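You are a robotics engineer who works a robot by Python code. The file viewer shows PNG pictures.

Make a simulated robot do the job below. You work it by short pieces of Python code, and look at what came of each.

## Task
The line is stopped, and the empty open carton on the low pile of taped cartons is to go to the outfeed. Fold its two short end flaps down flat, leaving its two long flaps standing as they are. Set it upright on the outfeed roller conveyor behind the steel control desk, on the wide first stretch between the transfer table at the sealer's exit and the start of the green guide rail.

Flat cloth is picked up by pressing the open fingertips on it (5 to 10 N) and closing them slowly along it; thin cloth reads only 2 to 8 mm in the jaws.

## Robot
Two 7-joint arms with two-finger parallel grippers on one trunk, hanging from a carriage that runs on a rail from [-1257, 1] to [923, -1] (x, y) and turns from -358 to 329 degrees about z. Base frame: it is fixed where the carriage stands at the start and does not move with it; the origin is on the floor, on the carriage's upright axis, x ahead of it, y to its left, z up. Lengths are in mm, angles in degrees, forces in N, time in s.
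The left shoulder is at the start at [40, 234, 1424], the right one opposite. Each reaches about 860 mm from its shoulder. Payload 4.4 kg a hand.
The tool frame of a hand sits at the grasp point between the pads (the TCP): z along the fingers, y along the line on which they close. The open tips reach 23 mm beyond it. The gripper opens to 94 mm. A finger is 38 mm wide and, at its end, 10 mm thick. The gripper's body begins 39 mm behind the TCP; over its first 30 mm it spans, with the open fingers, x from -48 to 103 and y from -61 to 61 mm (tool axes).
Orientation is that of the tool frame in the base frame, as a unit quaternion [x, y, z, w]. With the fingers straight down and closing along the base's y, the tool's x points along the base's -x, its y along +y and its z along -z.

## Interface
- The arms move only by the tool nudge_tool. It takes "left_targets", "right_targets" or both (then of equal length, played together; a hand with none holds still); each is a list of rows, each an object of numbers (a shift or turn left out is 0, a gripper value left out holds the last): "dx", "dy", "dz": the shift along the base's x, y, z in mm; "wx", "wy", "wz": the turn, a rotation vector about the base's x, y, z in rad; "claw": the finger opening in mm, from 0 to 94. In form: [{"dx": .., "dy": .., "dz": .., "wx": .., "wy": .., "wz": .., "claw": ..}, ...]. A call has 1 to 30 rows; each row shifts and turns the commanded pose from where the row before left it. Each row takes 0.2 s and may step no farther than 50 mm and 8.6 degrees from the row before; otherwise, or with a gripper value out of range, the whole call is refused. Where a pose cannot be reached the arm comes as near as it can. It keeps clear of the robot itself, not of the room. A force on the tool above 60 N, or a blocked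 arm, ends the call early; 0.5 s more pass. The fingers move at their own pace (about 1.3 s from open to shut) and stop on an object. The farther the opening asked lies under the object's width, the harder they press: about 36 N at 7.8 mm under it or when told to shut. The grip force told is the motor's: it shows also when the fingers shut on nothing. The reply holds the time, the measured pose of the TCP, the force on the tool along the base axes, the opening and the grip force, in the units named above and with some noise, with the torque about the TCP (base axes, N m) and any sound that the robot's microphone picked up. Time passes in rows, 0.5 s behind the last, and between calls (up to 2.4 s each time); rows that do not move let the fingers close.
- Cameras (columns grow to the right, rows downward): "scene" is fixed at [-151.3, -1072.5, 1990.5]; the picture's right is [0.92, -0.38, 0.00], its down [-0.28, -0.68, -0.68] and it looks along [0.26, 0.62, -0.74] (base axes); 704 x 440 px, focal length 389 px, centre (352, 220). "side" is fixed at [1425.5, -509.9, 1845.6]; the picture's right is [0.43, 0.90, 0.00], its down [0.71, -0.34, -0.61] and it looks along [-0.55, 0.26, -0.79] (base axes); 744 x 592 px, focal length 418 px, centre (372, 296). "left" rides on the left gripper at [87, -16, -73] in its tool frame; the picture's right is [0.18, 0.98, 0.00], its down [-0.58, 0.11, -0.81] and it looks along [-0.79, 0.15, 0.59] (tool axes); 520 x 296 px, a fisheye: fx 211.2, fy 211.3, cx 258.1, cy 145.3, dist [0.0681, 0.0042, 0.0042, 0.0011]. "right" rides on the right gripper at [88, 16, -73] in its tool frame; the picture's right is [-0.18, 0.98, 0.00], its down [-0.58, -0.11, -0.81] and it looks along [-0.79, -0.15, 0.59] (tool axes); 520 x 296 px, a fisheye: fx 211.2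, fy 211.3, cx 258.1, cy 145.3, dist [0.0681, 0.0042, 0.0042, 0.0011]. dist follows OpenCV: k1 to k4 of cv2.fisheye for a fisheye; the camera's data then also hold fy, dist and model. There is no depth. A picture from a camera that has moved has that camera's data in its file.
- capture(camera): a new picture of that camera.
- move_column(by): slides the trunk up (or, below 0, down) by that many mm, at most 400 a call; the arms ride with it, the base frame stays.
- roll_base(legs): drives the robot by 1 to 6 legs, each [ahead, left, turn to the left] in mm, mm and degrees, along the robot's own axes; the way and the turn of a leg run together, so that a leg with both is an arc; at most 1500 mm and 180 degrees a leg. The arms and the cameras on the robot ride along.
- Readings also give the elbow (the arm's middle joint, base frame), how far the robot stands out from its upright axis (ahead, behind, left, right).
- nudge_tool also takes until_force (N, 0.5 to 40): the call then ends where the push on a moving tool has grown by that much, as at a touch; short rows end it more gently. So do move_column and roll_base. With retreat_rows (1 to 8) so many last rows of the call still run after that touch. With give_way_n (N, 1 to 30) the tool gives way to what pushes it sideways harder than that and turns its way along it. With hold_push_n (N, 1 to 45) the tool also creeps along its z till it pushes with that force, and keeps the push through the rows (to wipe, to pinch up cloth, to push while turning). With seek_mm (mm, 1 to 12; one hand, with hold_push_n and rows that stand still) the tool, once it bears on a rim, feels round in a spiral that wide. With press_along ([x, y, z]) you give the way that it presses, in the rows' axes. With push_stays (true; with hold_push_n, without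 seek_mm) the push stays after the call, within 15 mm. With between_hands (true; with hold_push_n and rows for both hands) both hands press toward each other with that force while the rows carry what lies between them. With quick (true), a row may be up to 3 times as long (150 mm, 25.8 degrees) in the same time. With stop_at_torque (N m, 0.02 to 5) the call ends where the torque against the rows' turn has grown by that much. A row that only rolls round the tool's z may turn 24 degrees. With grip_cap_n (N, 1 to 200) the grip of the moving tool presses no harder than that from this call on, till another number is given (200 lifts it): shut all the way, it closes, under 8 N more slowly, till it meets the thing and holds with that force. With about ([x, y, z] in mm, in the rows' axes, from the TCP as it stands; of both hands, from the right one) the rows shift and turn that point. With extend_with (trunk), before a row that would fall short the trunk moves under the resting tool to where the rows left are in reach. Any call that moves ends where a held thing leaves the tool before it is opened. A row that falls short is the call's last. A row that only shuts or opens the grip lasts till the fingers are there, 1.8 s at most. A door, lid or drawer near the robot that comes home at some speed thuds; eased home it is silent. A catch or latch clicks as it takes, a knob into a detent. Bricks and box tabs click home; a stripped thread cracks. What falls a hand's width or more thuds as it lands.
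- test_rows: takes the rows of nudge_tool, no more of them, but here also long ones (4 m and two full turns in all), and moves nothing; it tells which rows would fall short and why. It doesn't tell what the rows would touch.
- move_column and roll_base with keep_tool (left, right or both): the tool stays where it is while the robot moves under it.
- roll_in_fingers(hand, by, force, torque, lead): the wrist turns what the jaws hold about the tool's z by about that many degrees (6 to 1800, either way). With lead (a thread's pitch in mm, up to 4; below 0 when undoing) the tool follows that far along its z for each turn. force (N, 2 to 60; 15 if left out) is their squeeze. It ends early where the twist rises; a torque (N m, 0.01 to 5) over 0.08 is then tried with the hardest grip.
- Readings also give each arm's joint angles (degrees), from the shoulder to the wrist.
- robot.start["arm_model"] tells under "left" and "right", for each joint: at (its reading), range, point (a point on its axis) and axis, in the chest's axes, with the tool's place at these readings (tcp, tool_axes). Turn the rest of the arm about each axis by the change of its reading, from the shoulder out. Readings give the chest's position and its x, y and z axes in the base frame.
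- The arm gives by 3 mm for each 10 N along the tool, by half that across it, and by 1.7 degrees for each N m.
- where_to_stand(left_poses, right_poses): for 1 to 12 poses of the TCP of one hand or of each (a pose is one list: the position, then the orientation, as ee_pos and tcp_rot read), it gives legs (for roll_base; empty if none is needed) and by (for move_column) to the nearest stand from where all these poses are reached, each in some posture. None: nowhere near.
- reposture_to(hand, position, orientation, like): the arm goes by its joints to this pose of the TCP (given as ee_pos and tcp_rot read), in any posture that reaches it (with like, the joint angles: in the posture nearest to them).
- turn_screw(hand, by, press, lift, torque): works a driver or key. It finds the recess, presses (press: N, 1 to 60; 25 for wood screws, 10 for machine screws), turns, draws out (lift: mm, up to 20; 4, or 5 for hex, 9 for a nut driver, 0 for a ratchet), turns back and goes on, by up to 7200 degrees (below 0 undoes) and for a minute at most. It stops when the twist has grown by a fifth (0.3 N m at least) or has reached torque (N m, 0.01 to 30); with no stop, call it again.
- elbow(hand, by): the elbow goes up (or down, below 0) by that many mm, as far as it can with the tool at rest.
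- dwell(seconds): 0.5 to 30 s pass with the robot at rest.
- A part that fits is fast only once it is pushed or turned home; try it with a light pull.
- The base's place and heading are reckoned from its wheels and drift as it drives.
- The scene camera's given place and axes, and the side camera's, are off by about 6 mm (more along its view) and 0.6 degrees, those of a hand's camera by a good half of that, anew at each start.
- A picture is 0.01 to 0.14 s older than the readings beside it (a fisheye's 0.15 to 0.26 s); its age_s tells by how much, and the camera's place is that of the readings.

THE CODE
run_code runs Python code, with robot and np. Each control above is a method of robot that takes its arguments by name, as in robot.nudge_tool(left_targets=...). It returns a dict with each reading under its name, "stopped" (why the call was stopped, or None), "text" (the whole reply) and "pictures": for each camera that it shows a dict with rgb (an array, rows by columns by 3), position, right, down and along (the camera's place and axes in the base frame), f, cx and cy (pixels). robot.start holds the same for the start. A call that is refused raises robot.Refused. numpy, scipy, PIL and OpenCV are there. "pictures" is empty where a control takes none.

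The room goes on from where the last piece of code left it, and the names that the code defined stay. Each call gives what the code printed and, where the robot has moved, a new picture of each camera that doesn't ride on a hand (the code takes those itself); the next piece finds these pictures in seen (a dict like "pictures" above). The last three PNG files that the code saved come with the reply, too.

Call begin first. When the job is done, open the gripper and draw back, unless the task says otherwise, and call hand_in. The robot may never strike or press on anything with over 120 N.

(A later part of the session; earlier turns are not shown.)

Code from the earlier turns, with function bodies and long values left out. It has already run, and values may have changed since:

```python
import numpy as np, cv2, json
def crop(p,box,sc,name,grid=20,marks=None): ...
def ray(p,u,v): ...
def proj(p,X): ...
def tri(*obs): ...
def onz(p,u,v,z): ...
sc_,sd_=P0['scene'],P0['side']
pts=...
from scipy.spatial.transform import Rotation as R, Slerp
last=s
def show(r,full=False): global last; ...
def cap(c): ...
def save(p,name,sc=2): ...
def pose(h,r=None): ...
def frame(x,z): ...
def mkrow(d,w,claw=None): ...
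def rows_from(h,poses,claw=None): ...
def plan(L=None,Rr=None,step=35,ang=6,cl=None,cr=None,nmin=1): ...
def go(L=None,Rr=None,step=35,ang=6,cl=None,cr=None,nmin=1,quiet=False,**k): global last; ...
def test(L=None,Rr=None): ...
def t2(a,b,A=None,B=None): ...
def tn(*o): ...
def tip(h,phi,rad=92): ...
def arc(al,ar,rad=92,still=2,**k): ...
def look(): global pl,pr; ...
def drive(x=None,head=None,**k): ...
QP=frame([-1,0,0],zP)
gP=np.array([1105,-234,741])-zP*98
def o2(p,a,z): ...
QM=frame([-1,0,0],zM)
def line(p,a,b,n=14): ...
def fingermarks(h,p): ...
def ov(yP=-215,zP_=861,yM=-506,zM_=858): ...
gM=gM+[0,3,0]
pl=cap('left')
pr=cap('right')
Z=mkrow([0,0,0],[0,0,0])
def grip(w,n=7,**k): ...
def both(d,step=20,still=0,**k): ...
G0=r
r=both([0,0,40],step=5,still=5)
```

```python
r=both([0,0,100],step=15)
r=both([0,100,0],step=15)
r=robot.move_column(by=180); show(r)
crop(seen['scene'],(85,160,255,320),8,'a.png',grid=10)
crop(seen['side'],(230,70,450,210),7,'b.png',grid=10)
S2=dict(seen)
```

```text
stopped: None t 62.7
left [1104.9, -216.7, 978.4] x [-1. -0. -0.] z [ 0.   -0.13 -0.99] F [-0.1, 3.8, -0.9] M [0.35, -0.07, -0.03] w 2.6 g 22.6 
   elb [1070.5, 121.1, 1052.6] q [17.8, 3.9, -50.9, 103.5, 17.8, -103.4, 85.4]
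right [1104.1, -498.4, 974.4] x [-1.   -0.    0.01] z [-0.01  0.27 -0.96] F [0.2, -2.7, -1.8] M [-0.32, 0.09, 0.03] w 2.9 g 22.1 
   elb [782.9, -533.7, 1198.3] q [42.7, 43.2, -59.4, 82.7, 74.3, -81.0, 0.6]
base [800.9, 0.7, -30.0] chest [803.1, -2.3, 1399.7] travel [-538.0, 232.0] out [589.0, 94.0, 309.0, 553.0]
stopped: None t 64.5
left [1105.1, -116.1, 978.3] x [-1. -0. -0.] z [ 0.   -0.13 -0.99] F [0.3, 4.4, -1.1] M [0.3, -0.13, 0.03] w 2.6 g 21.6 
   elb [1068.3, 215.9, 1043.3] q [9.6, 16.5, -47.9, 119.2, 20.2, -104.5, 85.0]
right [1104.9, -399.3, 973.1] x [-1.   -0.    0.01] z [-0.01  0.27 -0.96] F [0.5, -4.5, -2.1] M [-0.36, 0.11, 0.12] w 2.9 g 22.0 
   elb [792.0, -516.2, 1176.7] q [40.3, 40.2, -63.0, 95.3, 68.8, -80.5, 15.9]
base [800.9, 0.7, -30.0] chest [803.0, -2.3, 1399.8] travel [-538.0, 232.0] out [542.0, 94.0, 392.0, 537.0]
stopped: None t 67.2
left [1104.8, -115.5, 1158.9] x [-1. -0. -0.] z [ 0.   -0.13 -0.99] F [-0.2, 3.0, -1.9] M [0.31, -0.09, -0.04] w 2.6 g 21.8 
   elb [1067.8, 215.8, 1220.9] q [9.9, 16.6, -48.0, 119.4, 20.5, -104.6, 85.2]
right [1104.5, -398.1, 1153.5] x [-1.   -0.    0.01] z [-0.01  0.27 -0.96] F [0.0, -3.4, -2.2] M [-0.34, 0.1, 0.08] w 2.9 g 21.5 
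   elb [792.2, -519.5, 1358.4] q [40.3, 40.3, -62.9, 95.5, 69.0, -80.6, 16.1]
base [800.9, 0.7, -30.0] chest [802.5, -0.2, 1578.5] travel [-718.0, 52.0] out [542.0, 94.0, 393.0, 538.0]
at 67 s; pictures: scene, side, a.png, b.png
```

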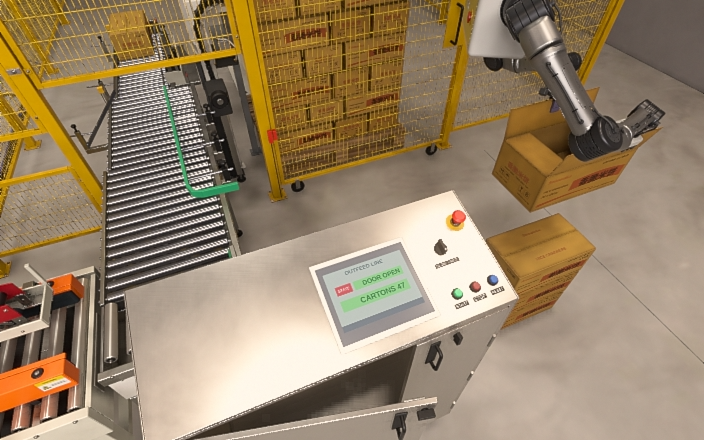

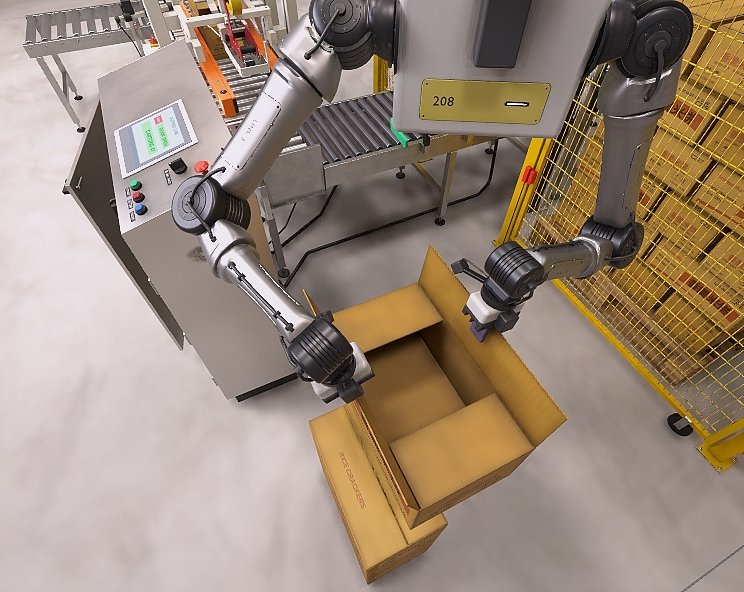

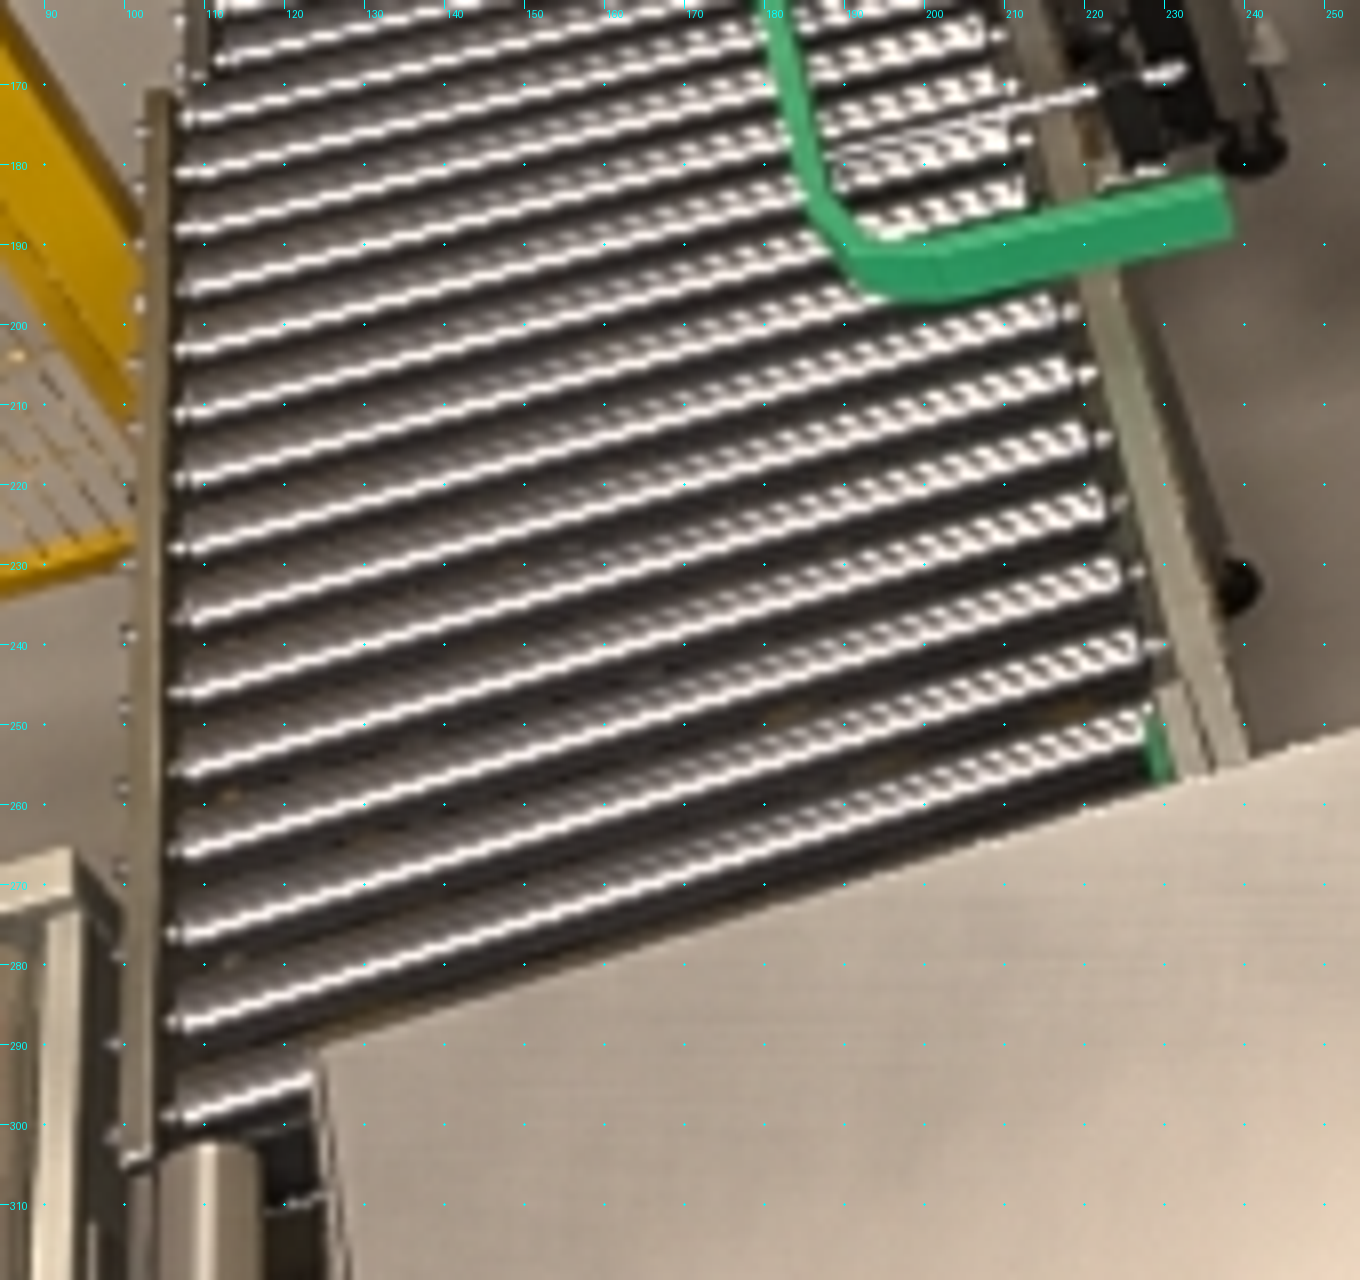

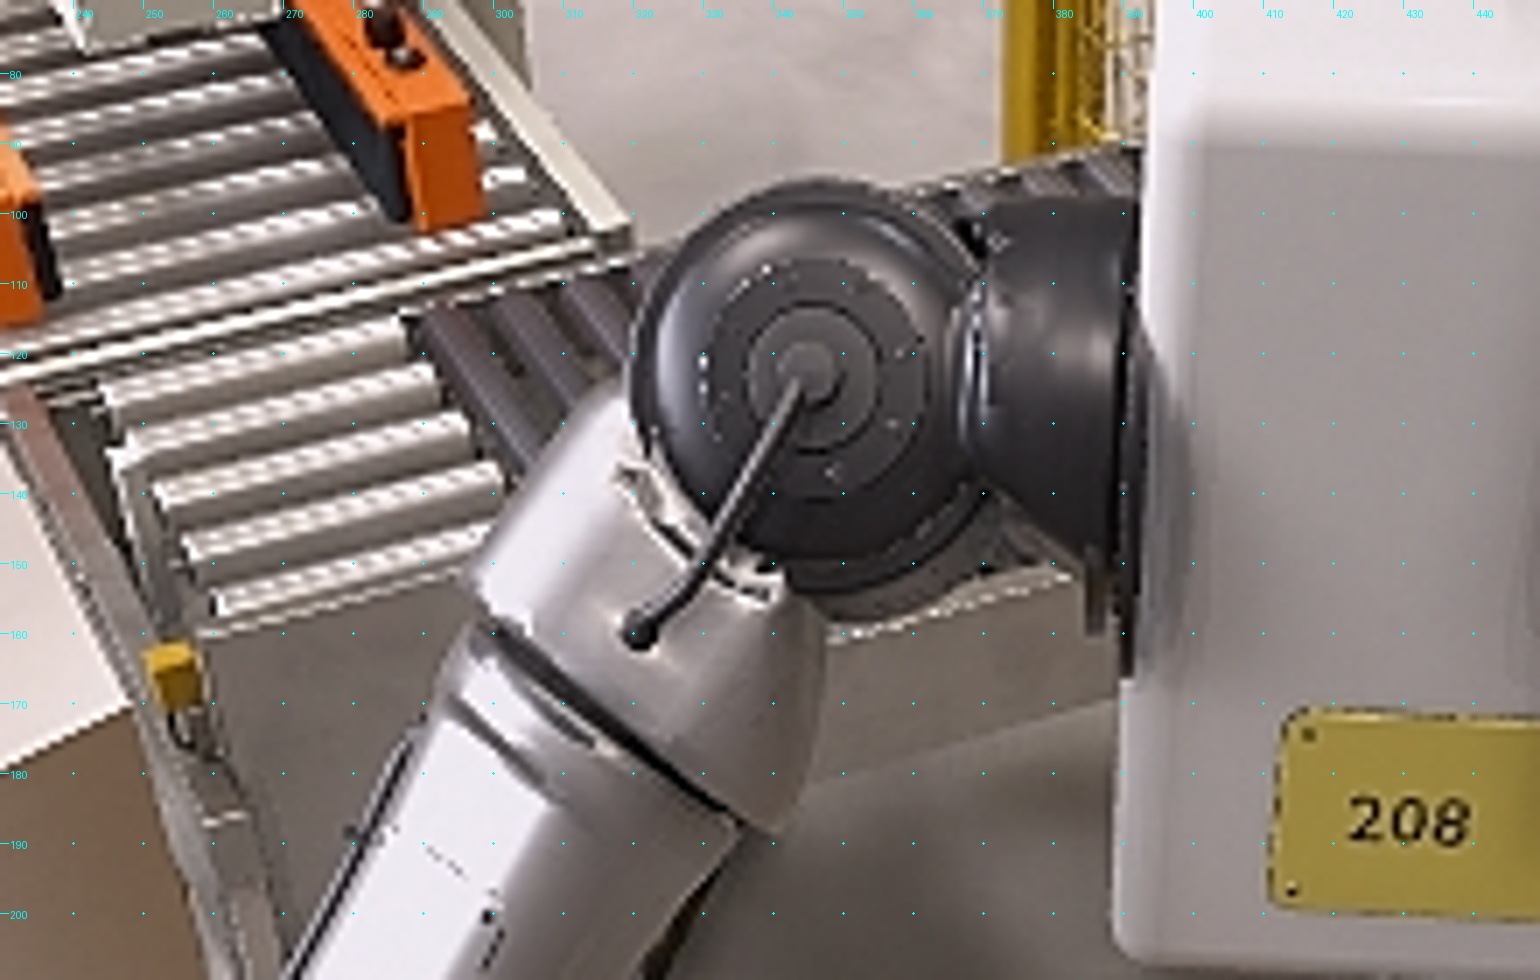

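```python
from scipy.optimize import least_squares
known={'nearTop+':(865,-233,858),'nearTop-':(865,-473,858),'nearH+':(885,-233,741),'nearH-':(885,-473,741),'farTop+':(1311,-233,860),'farTop-':(1311,-473,860),'farH+':(1325,-233,741),'long+far':(1326,-215,861),'long+near':(886,-215,861)}
free={'greenT':((237.5,181.5),(405,139.8)),'greenB':((238.5,188.5),(405.3,146.8)),'plate':((230.5,244.5),(319.5,143.7)),'railstart':((101.5,304),(287,114.2)),'sealer':((93.5,266),(319.2,101.5)),
'foot':((238.5,233),(439.2,221.7)),'desk++':((454,190),(246,171)),'desk+-':((518,297),(122,233)),'estop':((459,215),(201,165)),'knob':((73,126),(459.5,45)),'wheel':((297,186),(520,256)),'pilefloor':((551,307.5),(367.5,584))}
def adj(p,v):
    q=dict(p);Rm=R.from_rotvec(np.radians(v[3:6]))
    q['position']=p['position']+v[:3]
    for k in('right','down','along'):q[k]=Rm.apply(p[k])
    return q
keys=list(free)
def res(v):
    a,b=adj(sc_,v[:6]),adj(sd_,v[6:12]);o=list(v[:3]/5)+list(v[3:6]/.45)+list(v[6:9]/5)+list(v[9:12]/.45)
    for k,X in known.items():
        o+=list((proj(a,X)-pts[k][0])/1.5)+list((proj(b,X)-pts[k][1])/1.5)
    for i,k in enumerate(keys):
        X=v[12+3*i:15+3*i];o+=list((proj(a,X)-free[k][0])/1.2)+list((proj(b,X)-free[k][1])/1.2)
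        if k=='foot':o.append((X[2]-10)/5)
        if k=='pilefloor':o.append(X[2]/3)
    return np.array(o)
v0=np.r_[np.zeros(12),np.concatenate([tri((sc_,*free[k][0]),(sd_,*free[k][1]))[0] for k in keys])]
f=least_squares(res,v0,loss='soft_l1');print(f.x[:12].round(2),np.sqrt((f.fun**2).mean()))
for i,k in enumerate(keys):print(k,f.x[12+3*i:15+3*i].round())
SC,SD=adj(sc_,f.x[:6]),adj(sd_,f.x[6:12])
for z in (630,640,650): print(z,[onz(SC,*a,z) for a in [(107,299),(107,246),(107,211),(228,248.5),(221,222),(216,198)]],[onz(SD,*a,z) for a in [(290,114),(324,163),(378,147),(376,95)]])
print(onz(SC,125,291,1180))
```

```text
[-3.11 -1.72  0.52 -0.54  0.27  0.06 -0.56 -0.53 -0.6   0.01 -0.05 -0.06] 0.30464150463409306
greenT [-132.  406.  734.]
greenB [-137.  411.  690.]
plate [-234.   14.  761.]
railstart [-764.   15.  641.]
sealer [-793.  215.  652.]
foot [-217.  753.   11.]
desk++ [ 451. -410. 1185.]
desk+- [ 448. -750. 1102.]
estop [ 398. -511. 1200.]
knob [-874. 1181.  755.]
wheel [ 271. 1005.   46.]
pilefloor [1325. -479.   -0.]
630 [array([-749.2,   40.6,  630. ]), array([-750.9,  331.1,  630. ]), array([-752.2,  562.9,  630. ]), array([-257.1,  111.1,  630. ]), array([-258.3,  281.1,  630. ]), array([-253.3,  451.6,  630. ])] [array([-776.,   33.,  630.]), array([-268.2,   36.2,  630. ]), array([-278. ,  334.4,  630. ]), array([-762.9,  557.3,  630. ])]
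640 [array([-744.8,   32.5,  640. ]), array([-746.5,  320.8,  640. ]), array([-747.8,  550.8,  640. ]), array([-256.3,  102.3,  640. ]), array([-257.5,  271.2,  640. ]), array([-252.6,  440.4,  640. ])] [array([-757.9,   28.6,  640. ]), array([-254.3,   31.7,  640. ]), array([-263.9,  327.4,  640. ]), array([-744.9,  548.5,  640. ])]
650 [array([-740.4,   24.3,  650. ]), array([-742.1,  310.5,  650. ]), array([-743.5,  538.8,  650. ]), array([-255.6,   93.6,  650. ]), array([-256.7,  261.2,  650. ]), array([-251.9,  429.2,  650. ])] [array([-739.8,   24.1,  650. ]), array([-240.4,   27.2,  650. ]), array([-249.9,  320.4,  650. ]), array([-726.9,  539.8,  650. ])]
[-468.9 -402.7 1180. ]
at 67 s; pictures: none, as the robot has not moved
```

```python
r=both([0,40,0],step=10)
r=robot.roll_base(legs=[[0,0,90]]);show(r)
r=robot.roll_base(legs=[[0,0,90]]);show(r)
look()
```

```text
stopped: None t 68.4
left [1104.5, -76.4, 1159.4] x [-1. -0. -0.] z [ 0.   -0.13 -0.99] F [0.6, 3.3, -2.0] M [0.31, -0.07, 0.01] w 2.6 g 21.9 
   elb [1063.0, 256.3, 1225.9] q [6.2, 21.7, -46.0, 124.6, 21.6, -103.8, 84.7]
right [1104.9, -358.9, 1153.5] x [-1.   -0.    0.01] z [-0.01  0.27 -0.96] F [-0.1, -3.2, -2.1] M [-0.39, 0.1, 0.08] w 2.9 g 21.4 
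   elb [798.0, -508.7, 1344.8] q [39.3, 38.1, -64.1, 99.2, 66.1, -81.3, 21.8]
base [800.9, 0.6, -30.0] chest [802.5, 0.1, 1578.6] travel [-718.0, 52.0] out [522.0, 94.0, 430.0, 524.0]
stopped: None t 72.5
left [878.2, 302.6, 1158.0] x [ 0. -1. -0.] z [ 0.13  0.   -0.99] F [-3.8, 0.9, -1.0] M [0.03, 0.29, -0.03] w 2.6 g 22.0 
   elb [545.3, 259.9, 1227.8] q [6.2, 21.8, -45.9, 124.7, 21.7, -103.8, 84.7]
right [1160.3, 301.1, 1154.1] x [ 0.   -1.    0.01] z [-0.27 -0.01 -0.96] F [3.0, -1.0, -1.6] M [-0.09, -0.38, 0.06] w 2.9 g 21.2 
   elb [1311.2, -5.6, 1347.2] q [39.3, 38.1, -64.1, 99.3, 66.1, -81.3, 21.8]
base [800.2, 0.0, 60.3] chest [802.8, -0.3, 1578.6] travel [-716.0, 54.0] out [522.0, 94.0, 430.0, 524.0]
stopped: None t 76.6
left [500.3, 75.6, 1158.7] x [1. 0. 0.] z [ 0.    0.13 -0.99] F [0.2, 0.3, -1.3] M [-0.02, -0.04, -0.03] w 2.6 g 22.1 
   elb [539.1, -258.2, 1226.6] q [6.1, 21.8, -45.9, 124.6, 21.7, -103.8, 84.6]
right [501.5, 356.7, 1153.3] x [ 1.   -0.    0.01] z [ 0.01 -0.27 -0.96] F [-0.2, 0.6, -1.6] M [0.09, 0.0, -0.06] w 2.9 g 22.4 
   elb [808.1, 503.5, 1344.7] q [39.3, 38.1, -64.1, 99.4, 65.9, -81.4, 22.0]
base [802.9, -3.5, 150.4] chest [803.0, -0.4, 1578.6] travel [-716.0, 54.0] out [521.0, 94.0, 430.0, 524.0]
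at 77 s; pictures: scene, side, h.png
```

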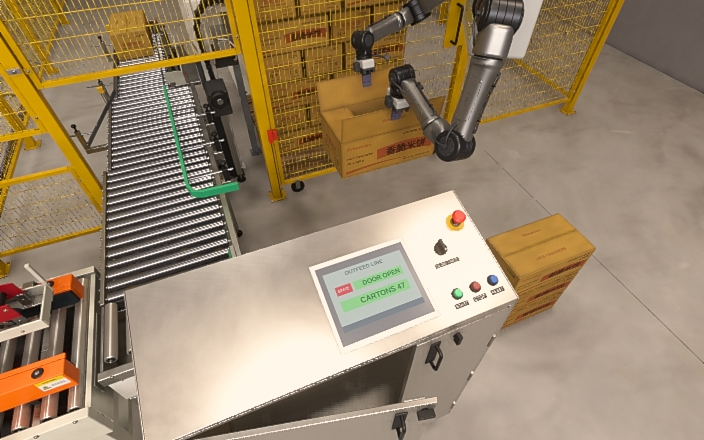

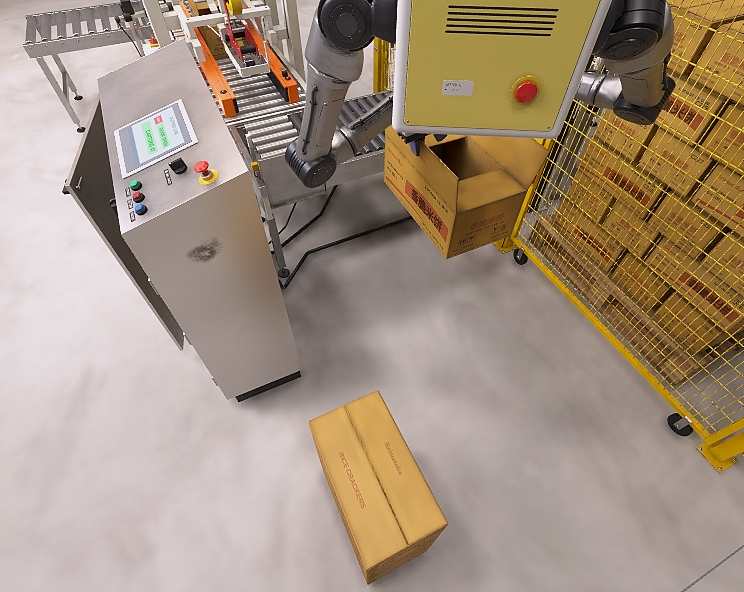

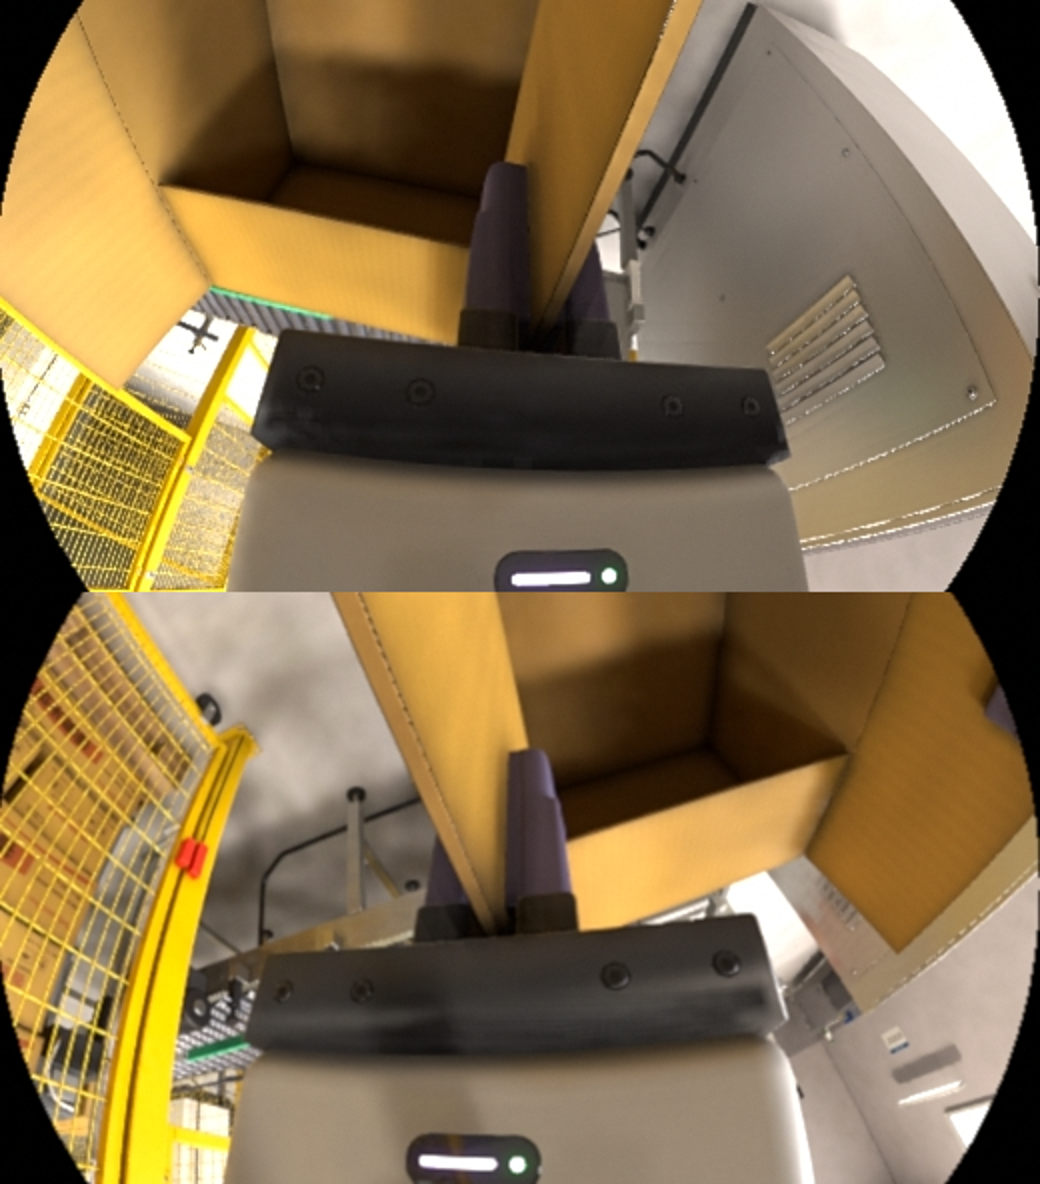

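```python
r=drive(x=803-600)
```

```text
stopped: None t 80.1
left [-95.5, 71.8, 1158.6] x [ 1.    0.01 -0.  ] z [-0.    0.13 -0.99] F [-0.2, 0.4, -0.6] M [-0.05, -0.01, -0.02] w 2.6 g 22.3 
   elb [-50.3, -260.5, 1226.4] q [6.1, 21.8, -45.9, 124.6, 21.6, -103.8, 84.6]
right [-96.4, 355.7, 1154.9] x [1.   0.01 0.01] z [ 0.01 -0.27 -0.96] F [0.3, -0.3, -1.3] M [0.07, 0.03, 0.0] w 2.9 g 21.8 
   elb [206.9, 509.9, 1348.0] q [39.3, 38.1, -64.1, 99.3, 66.0, -81.3, 21.9]
base [206.4, 1.1, 150.7] chest [208.3, -0.6, 1578.9] travel [-716.0, 54.0] out [521.0, 94.0, 430.0, 524.0]
at 80 s; pictures: scene, side
```

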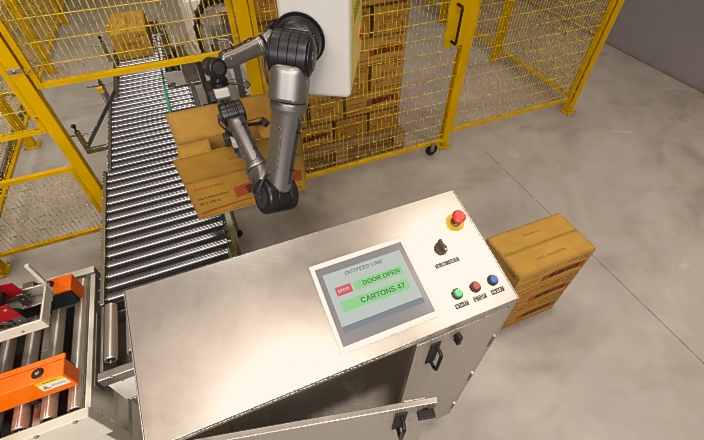

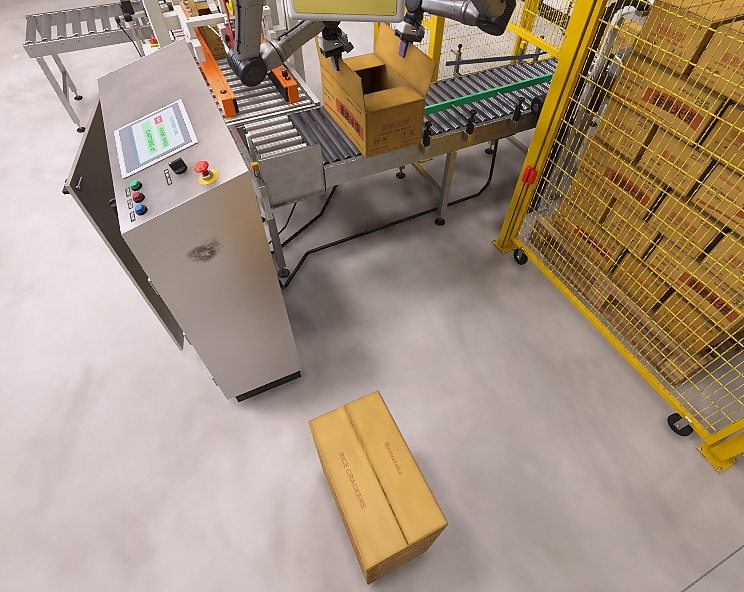

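```python
cx=(pose('left')[0][0]+pose('right')[0][0])/2
r=drive(x=last['robot x, y, heading'][0]+(-501-cx))
# carton corners in the left hand's frame, from the moment of gripping
pG,qG=pose('left',G0)
corn=[np.array([x,y,z],float) for x in (885,1326) for y in (-474,-232) for z in (556,741)]
cornL=[qG.inv().apply(c-pG) for c in corn]
def carton():
    p,q=pose('left');p2,_=pose('right');pG2,_=pose('right',G0)
    d0=pG2-pG;d1=p2-p
    a=np.arctan2(d1[1],d1[0])-np.arctan2(d0[1],d0[0]);Rz=R.from_rotvec([0,0,a])
    return [Rz.apply(c-(pG+pG2)/2)+(p+p2)/2 for c in corn]
def ovfix():
    a=cap('scene');b=cap('side');C=carton();print(np.round(C))
    crop(a,(70,110,290,320),6,'a.png',marks=[proj(SC,c) for c in C])
    crop(b,(230,0,450,190),6,'b.png',marks=[proj(SD,c) for c in C])
    return a,b
ovfix();look()
```

```text
stopped: None t 82.9
left [-499.1, 73.8, 1160.0] x [ 1.    0.01 -0.  ] z [-0.    0.13 -0.99] F [0.0, -0.4, -1.1] M [-0.07, -0.02, -0.03] w 2.6 g 21.9 
   elb [-455.2, -259.1, 1227.1] q [6.2, 21.8, -46.0, 124.6, 21.7, -103.8, 84.6]
right [-500.0, 356.1, 1152.9] x [1.   0.01 0.01] z [ 0.01 -0.27 -0.96] F [-0.6, 0.9, -1.4] M [0.06, 0.0, -0.03] w 2.9 g 21.8 
   elb [-195.0, 507.4, 1347.3] q [39.3, 38.1, -64.1, 99.3, 66.0, -81.3, 21.9]
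base [-197.2, 1.2, 150.8] chest [-193.7, 0.1, 1578.6] travel [-716.0, 54.0] out [521.0, 94.0, 430.0, 524.0]
[[-279.  330.  874.]
 [-279.  330. 1060.]
 [-279.   88.  874.]
 [-279.   88. 1060.]
 [-720.  331.  874.]
 [-720.  331. 1060.]
 [-720.   89.  874.]
 [-720.   89. 1060.]]
at 83 s; pictures: scene, side, a.png, b.png, h.png
```

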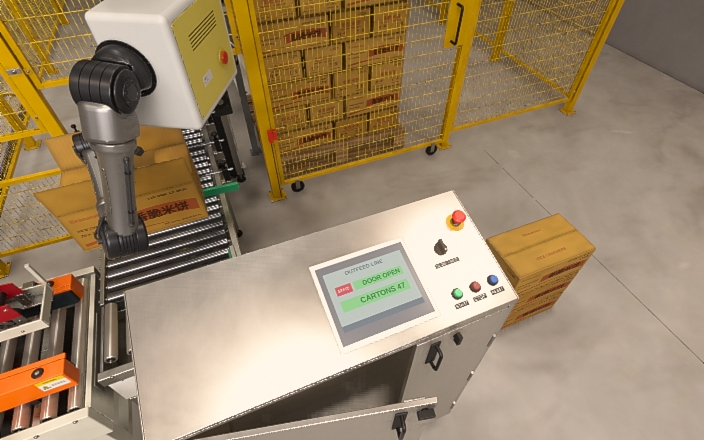

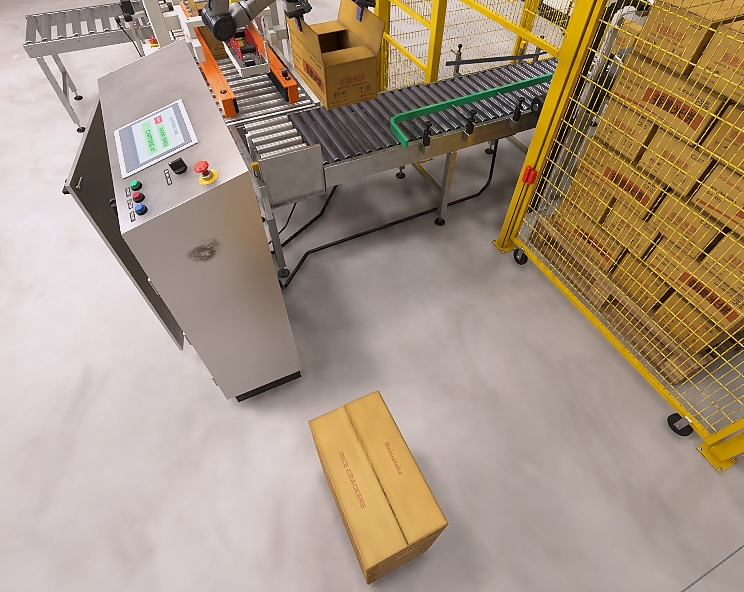

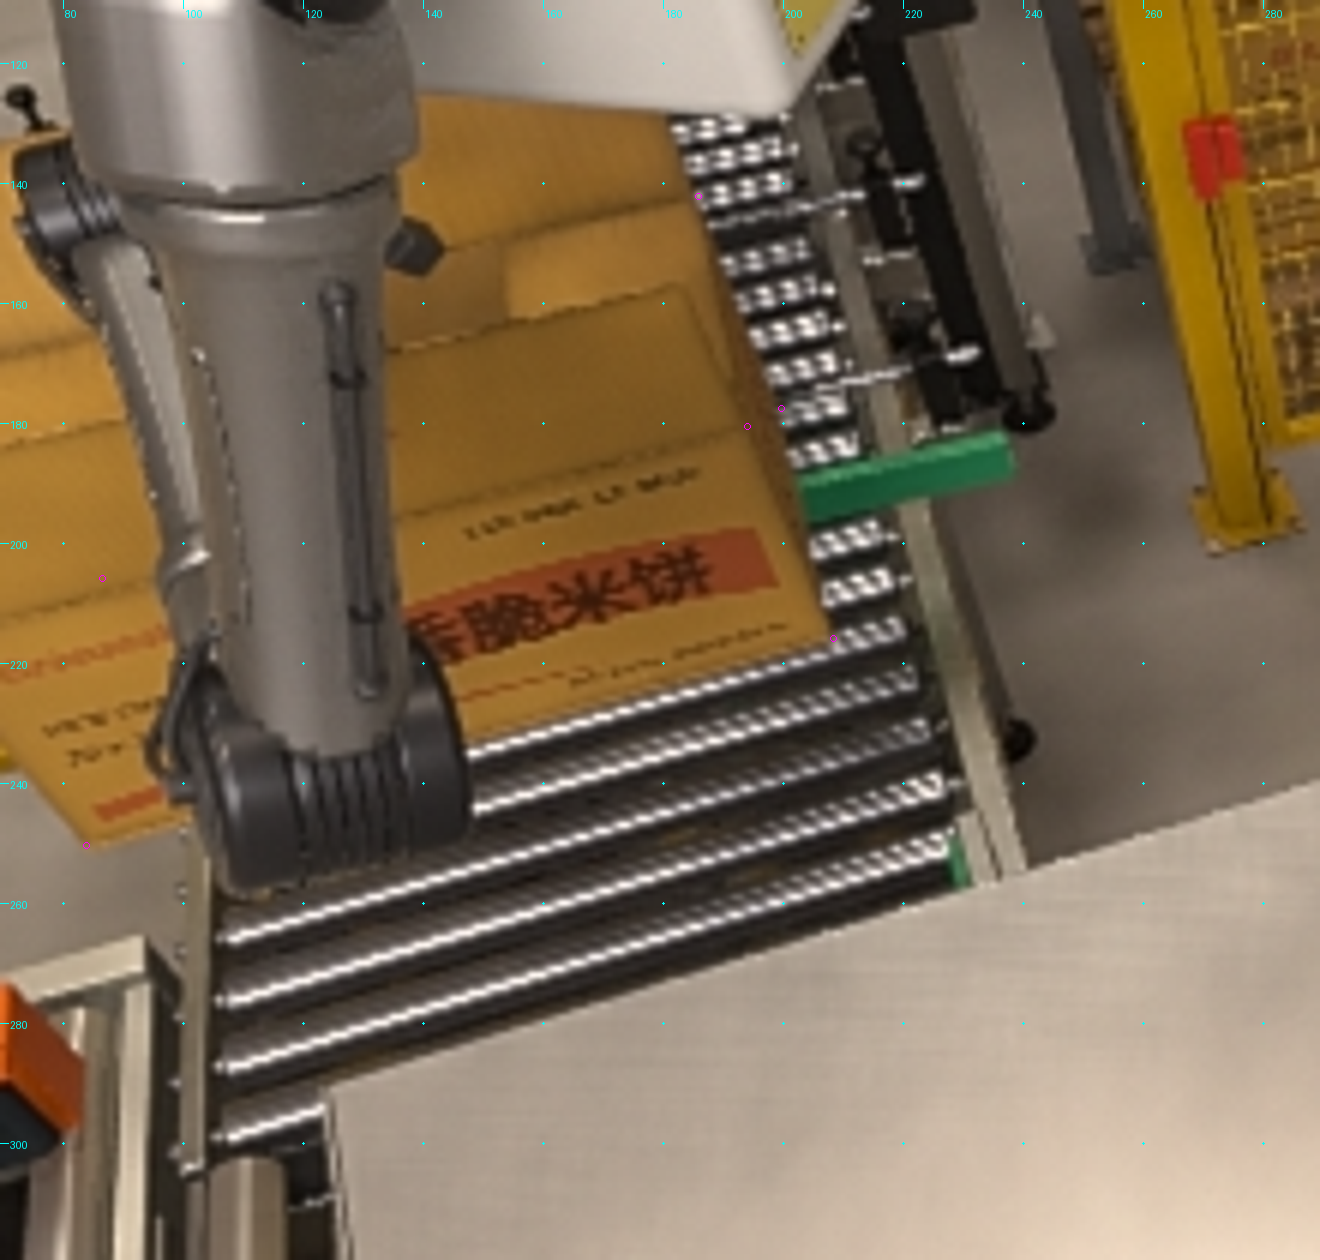

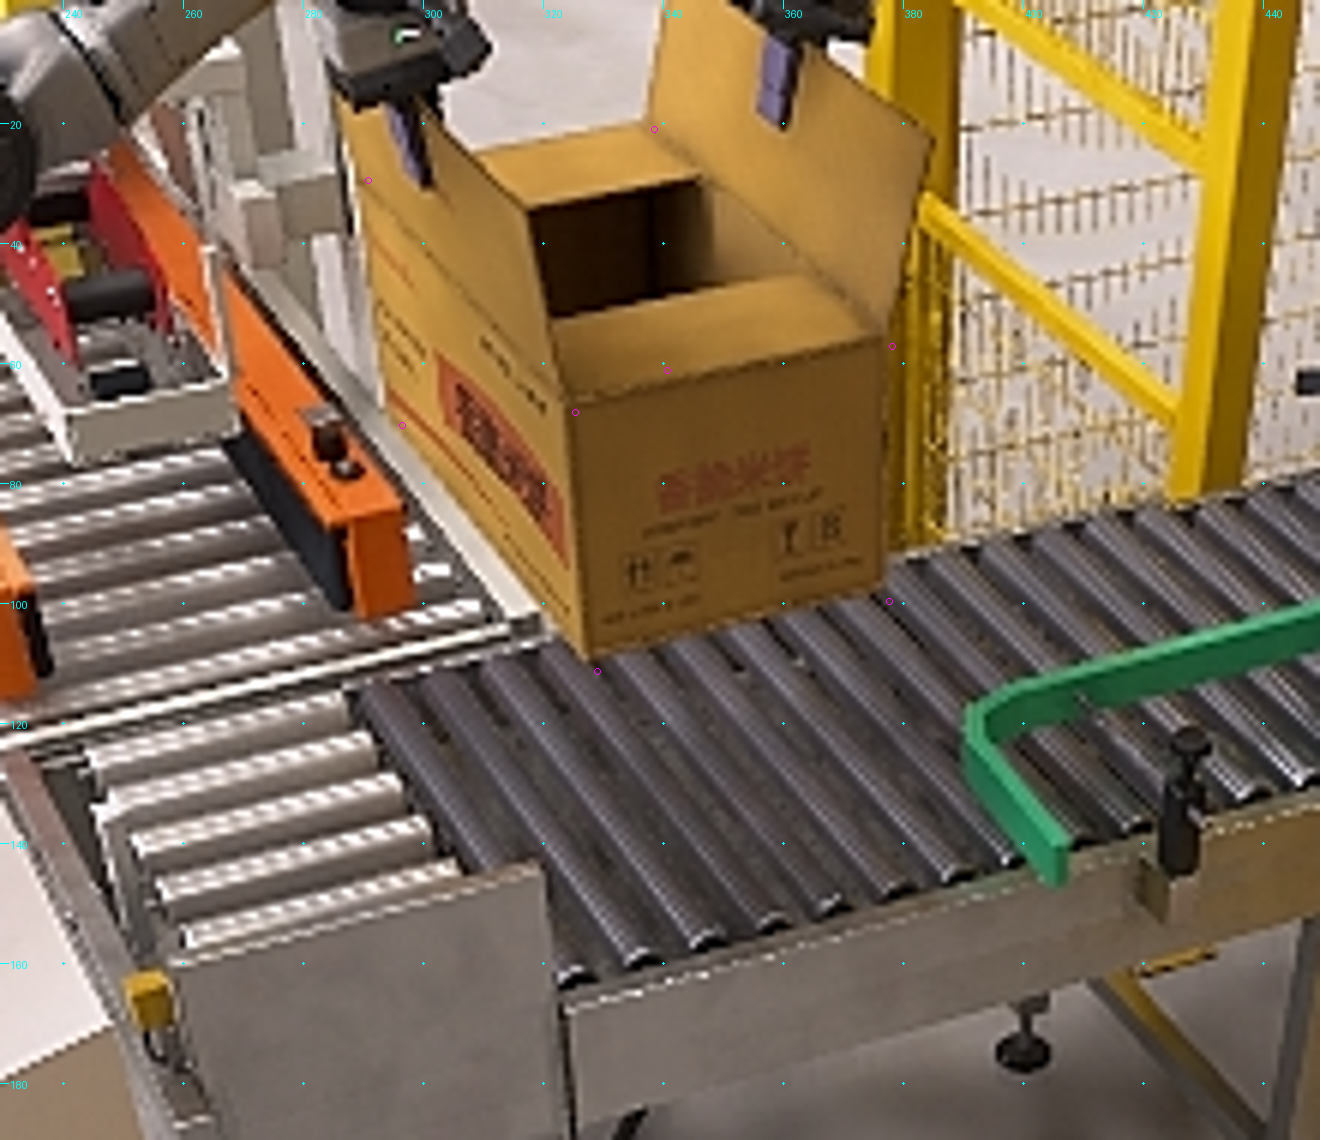

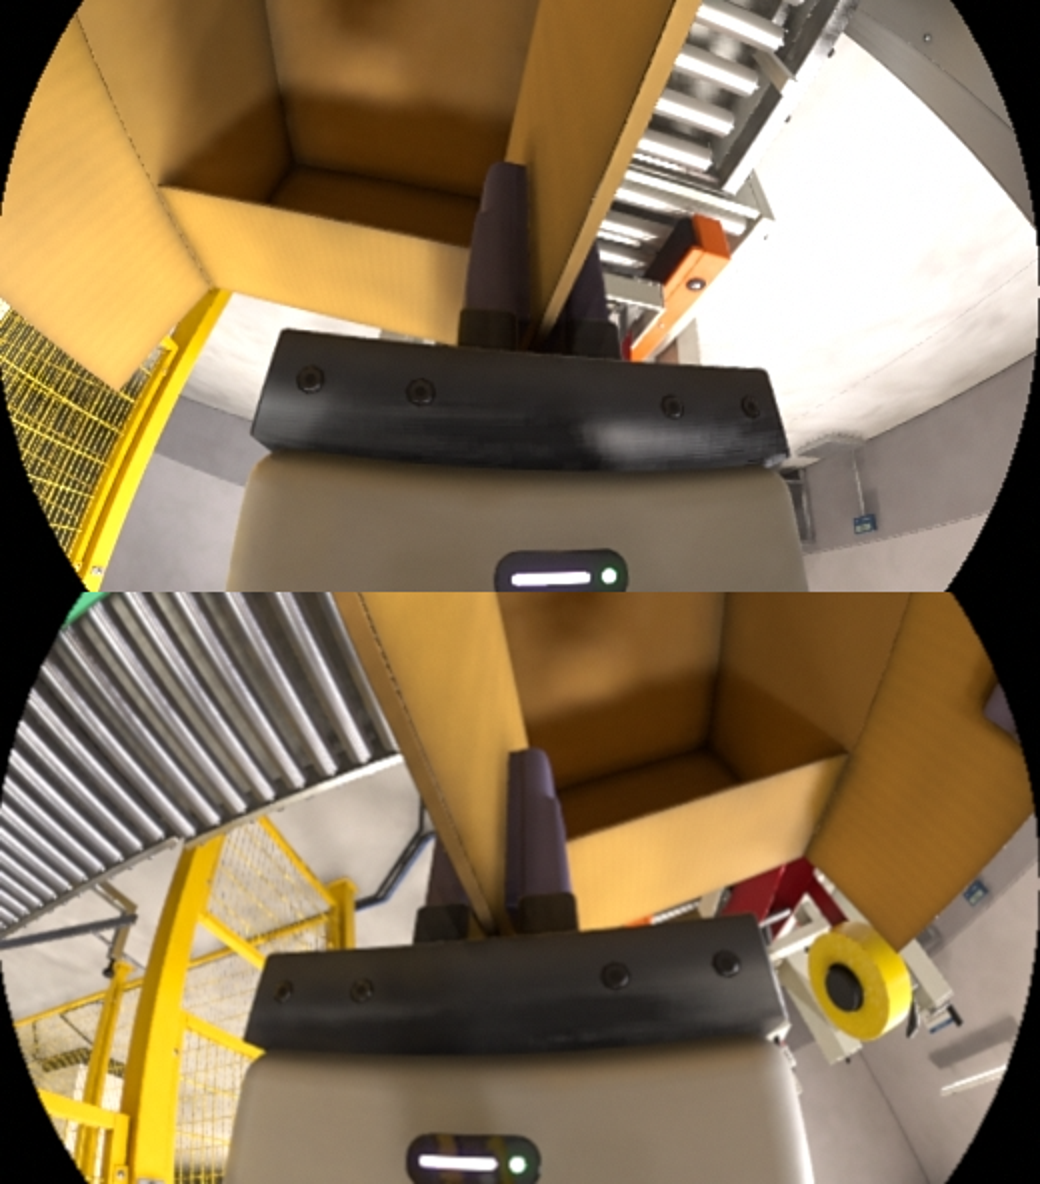

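```python
r=both([0,0,-90],step=12)
r=robot.move_column(by=-70); show(r)
r=both([0,0,-28],step=5,until_force=4,still=4)
ovfix();look()
```

```text
stopped: None t 84.9
left [-499.1, 72.7, 1069.6] x [ 1.    0.01 -0.  ] z [-0.    0.13 -0.99] F [1.0, -0.8, -1.7] M [-0.09, 0.01, -0.04] w 2.6 g 22.1 
   elb [-436.5, -267.3, 1223.4] q [2.6, 21.8, -47.7, 111.2, 17.6, -88.6, 80.8]
right [-500.2, 355.7, 1063.9] x [1.   0.01 0.01] z [ 0.01 -0.27 -0.96] F [0.0, 0.6, -1.7] M [0.0, 0.01, -0.01] w 2.9 g 21.5 
   elb [-198.3, 477.0, 1316.2] q [34.7, 33.4, -66.2, 86.1, 62.1, -72.6, 14.3]
base [-197.6, 1.2, 150.8] chest [-194.1, 0.1, 1578.6] travel [-716.0, 54.0] out [521.0, 94.0, 429.0, 499.0]
stopped: None t 86.3
left [-498.6, 72.3, 999.9] x [ 1.    0.01 -0.  ] z [-0.    0.14 -0.99] F [-0.3, -0.6, -1.5] M [-0.04, 0.03, -0.02] w 2.6 g 21.7 
   elb [-437.9, -270.3, 1155.5] q [3.1, 22.2, -48.3, 111.3, 18.0, -88.4, 81.4]
right [-499.2, 355.5, 993.1] x [1.   0.01 0.01] z [ 0.01 -0.27 -0.96] F [-0.1, 0.0, -2.3] M [0.06, -0.01, -0.04] w 2.9 g 22.1 
   elb [-203.0, 477.5, 1246.4] q [35.0, 33.5, -66.8, 86.1, 62.3, -72.3, 14.5]
base [-197.6, 1.2, 150.8] chest [-196.5, -0.2, 1508.9] travel [-646.0, 124.0] out [521.0, 94.0, 431.0, 499.0]
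stopped: None t 88.5
left [-499.5, 72.1, 971.3] x [ 1.    0.01 -0.  ] z [-0.    0.14 -0.99] F [-0.2, 0.3, -1.1] M [-0.02, -0.03, -0.05] w 2.6 g 22.8 
   elb [-432.5, -270.0, 1153.7] q [2.4, 21.6, -48.6, 106.4, 17.1, -83.7, 80.2]
right [-500.8, 356.1, 965.2] x [1.   0.01 0.01] z [ 0.01 -0.27 -0.96] F [0.7, 0.4, -1.4] M [0.06, 0.0, -0.04] w 2.9 g 22.0 
   elb [-203.2, 468.1, 1239.9] q [33.8, 31.5, -67.2, 81.0, 61.7, -69.5, 11.7]
base [-197.6, 1.2, 150.8] chest [-196.4, -0.3, 1508.9] travel [-646.0, 124.0] out [521.0, 94.0, 427.0, 487.0]
[[-280.  330.  686.]
 [-280.  330.  871.]
 [-280.   88.  686.]
 [-280.   88.  871.]
 [-721.  330.  686.]
 [-721.  330.  871.]
 [-721.   88.  686.]
 [-721.   88.  871.]]
at 89 s; pictures: scene, side, a.png, b.png, h.png
```

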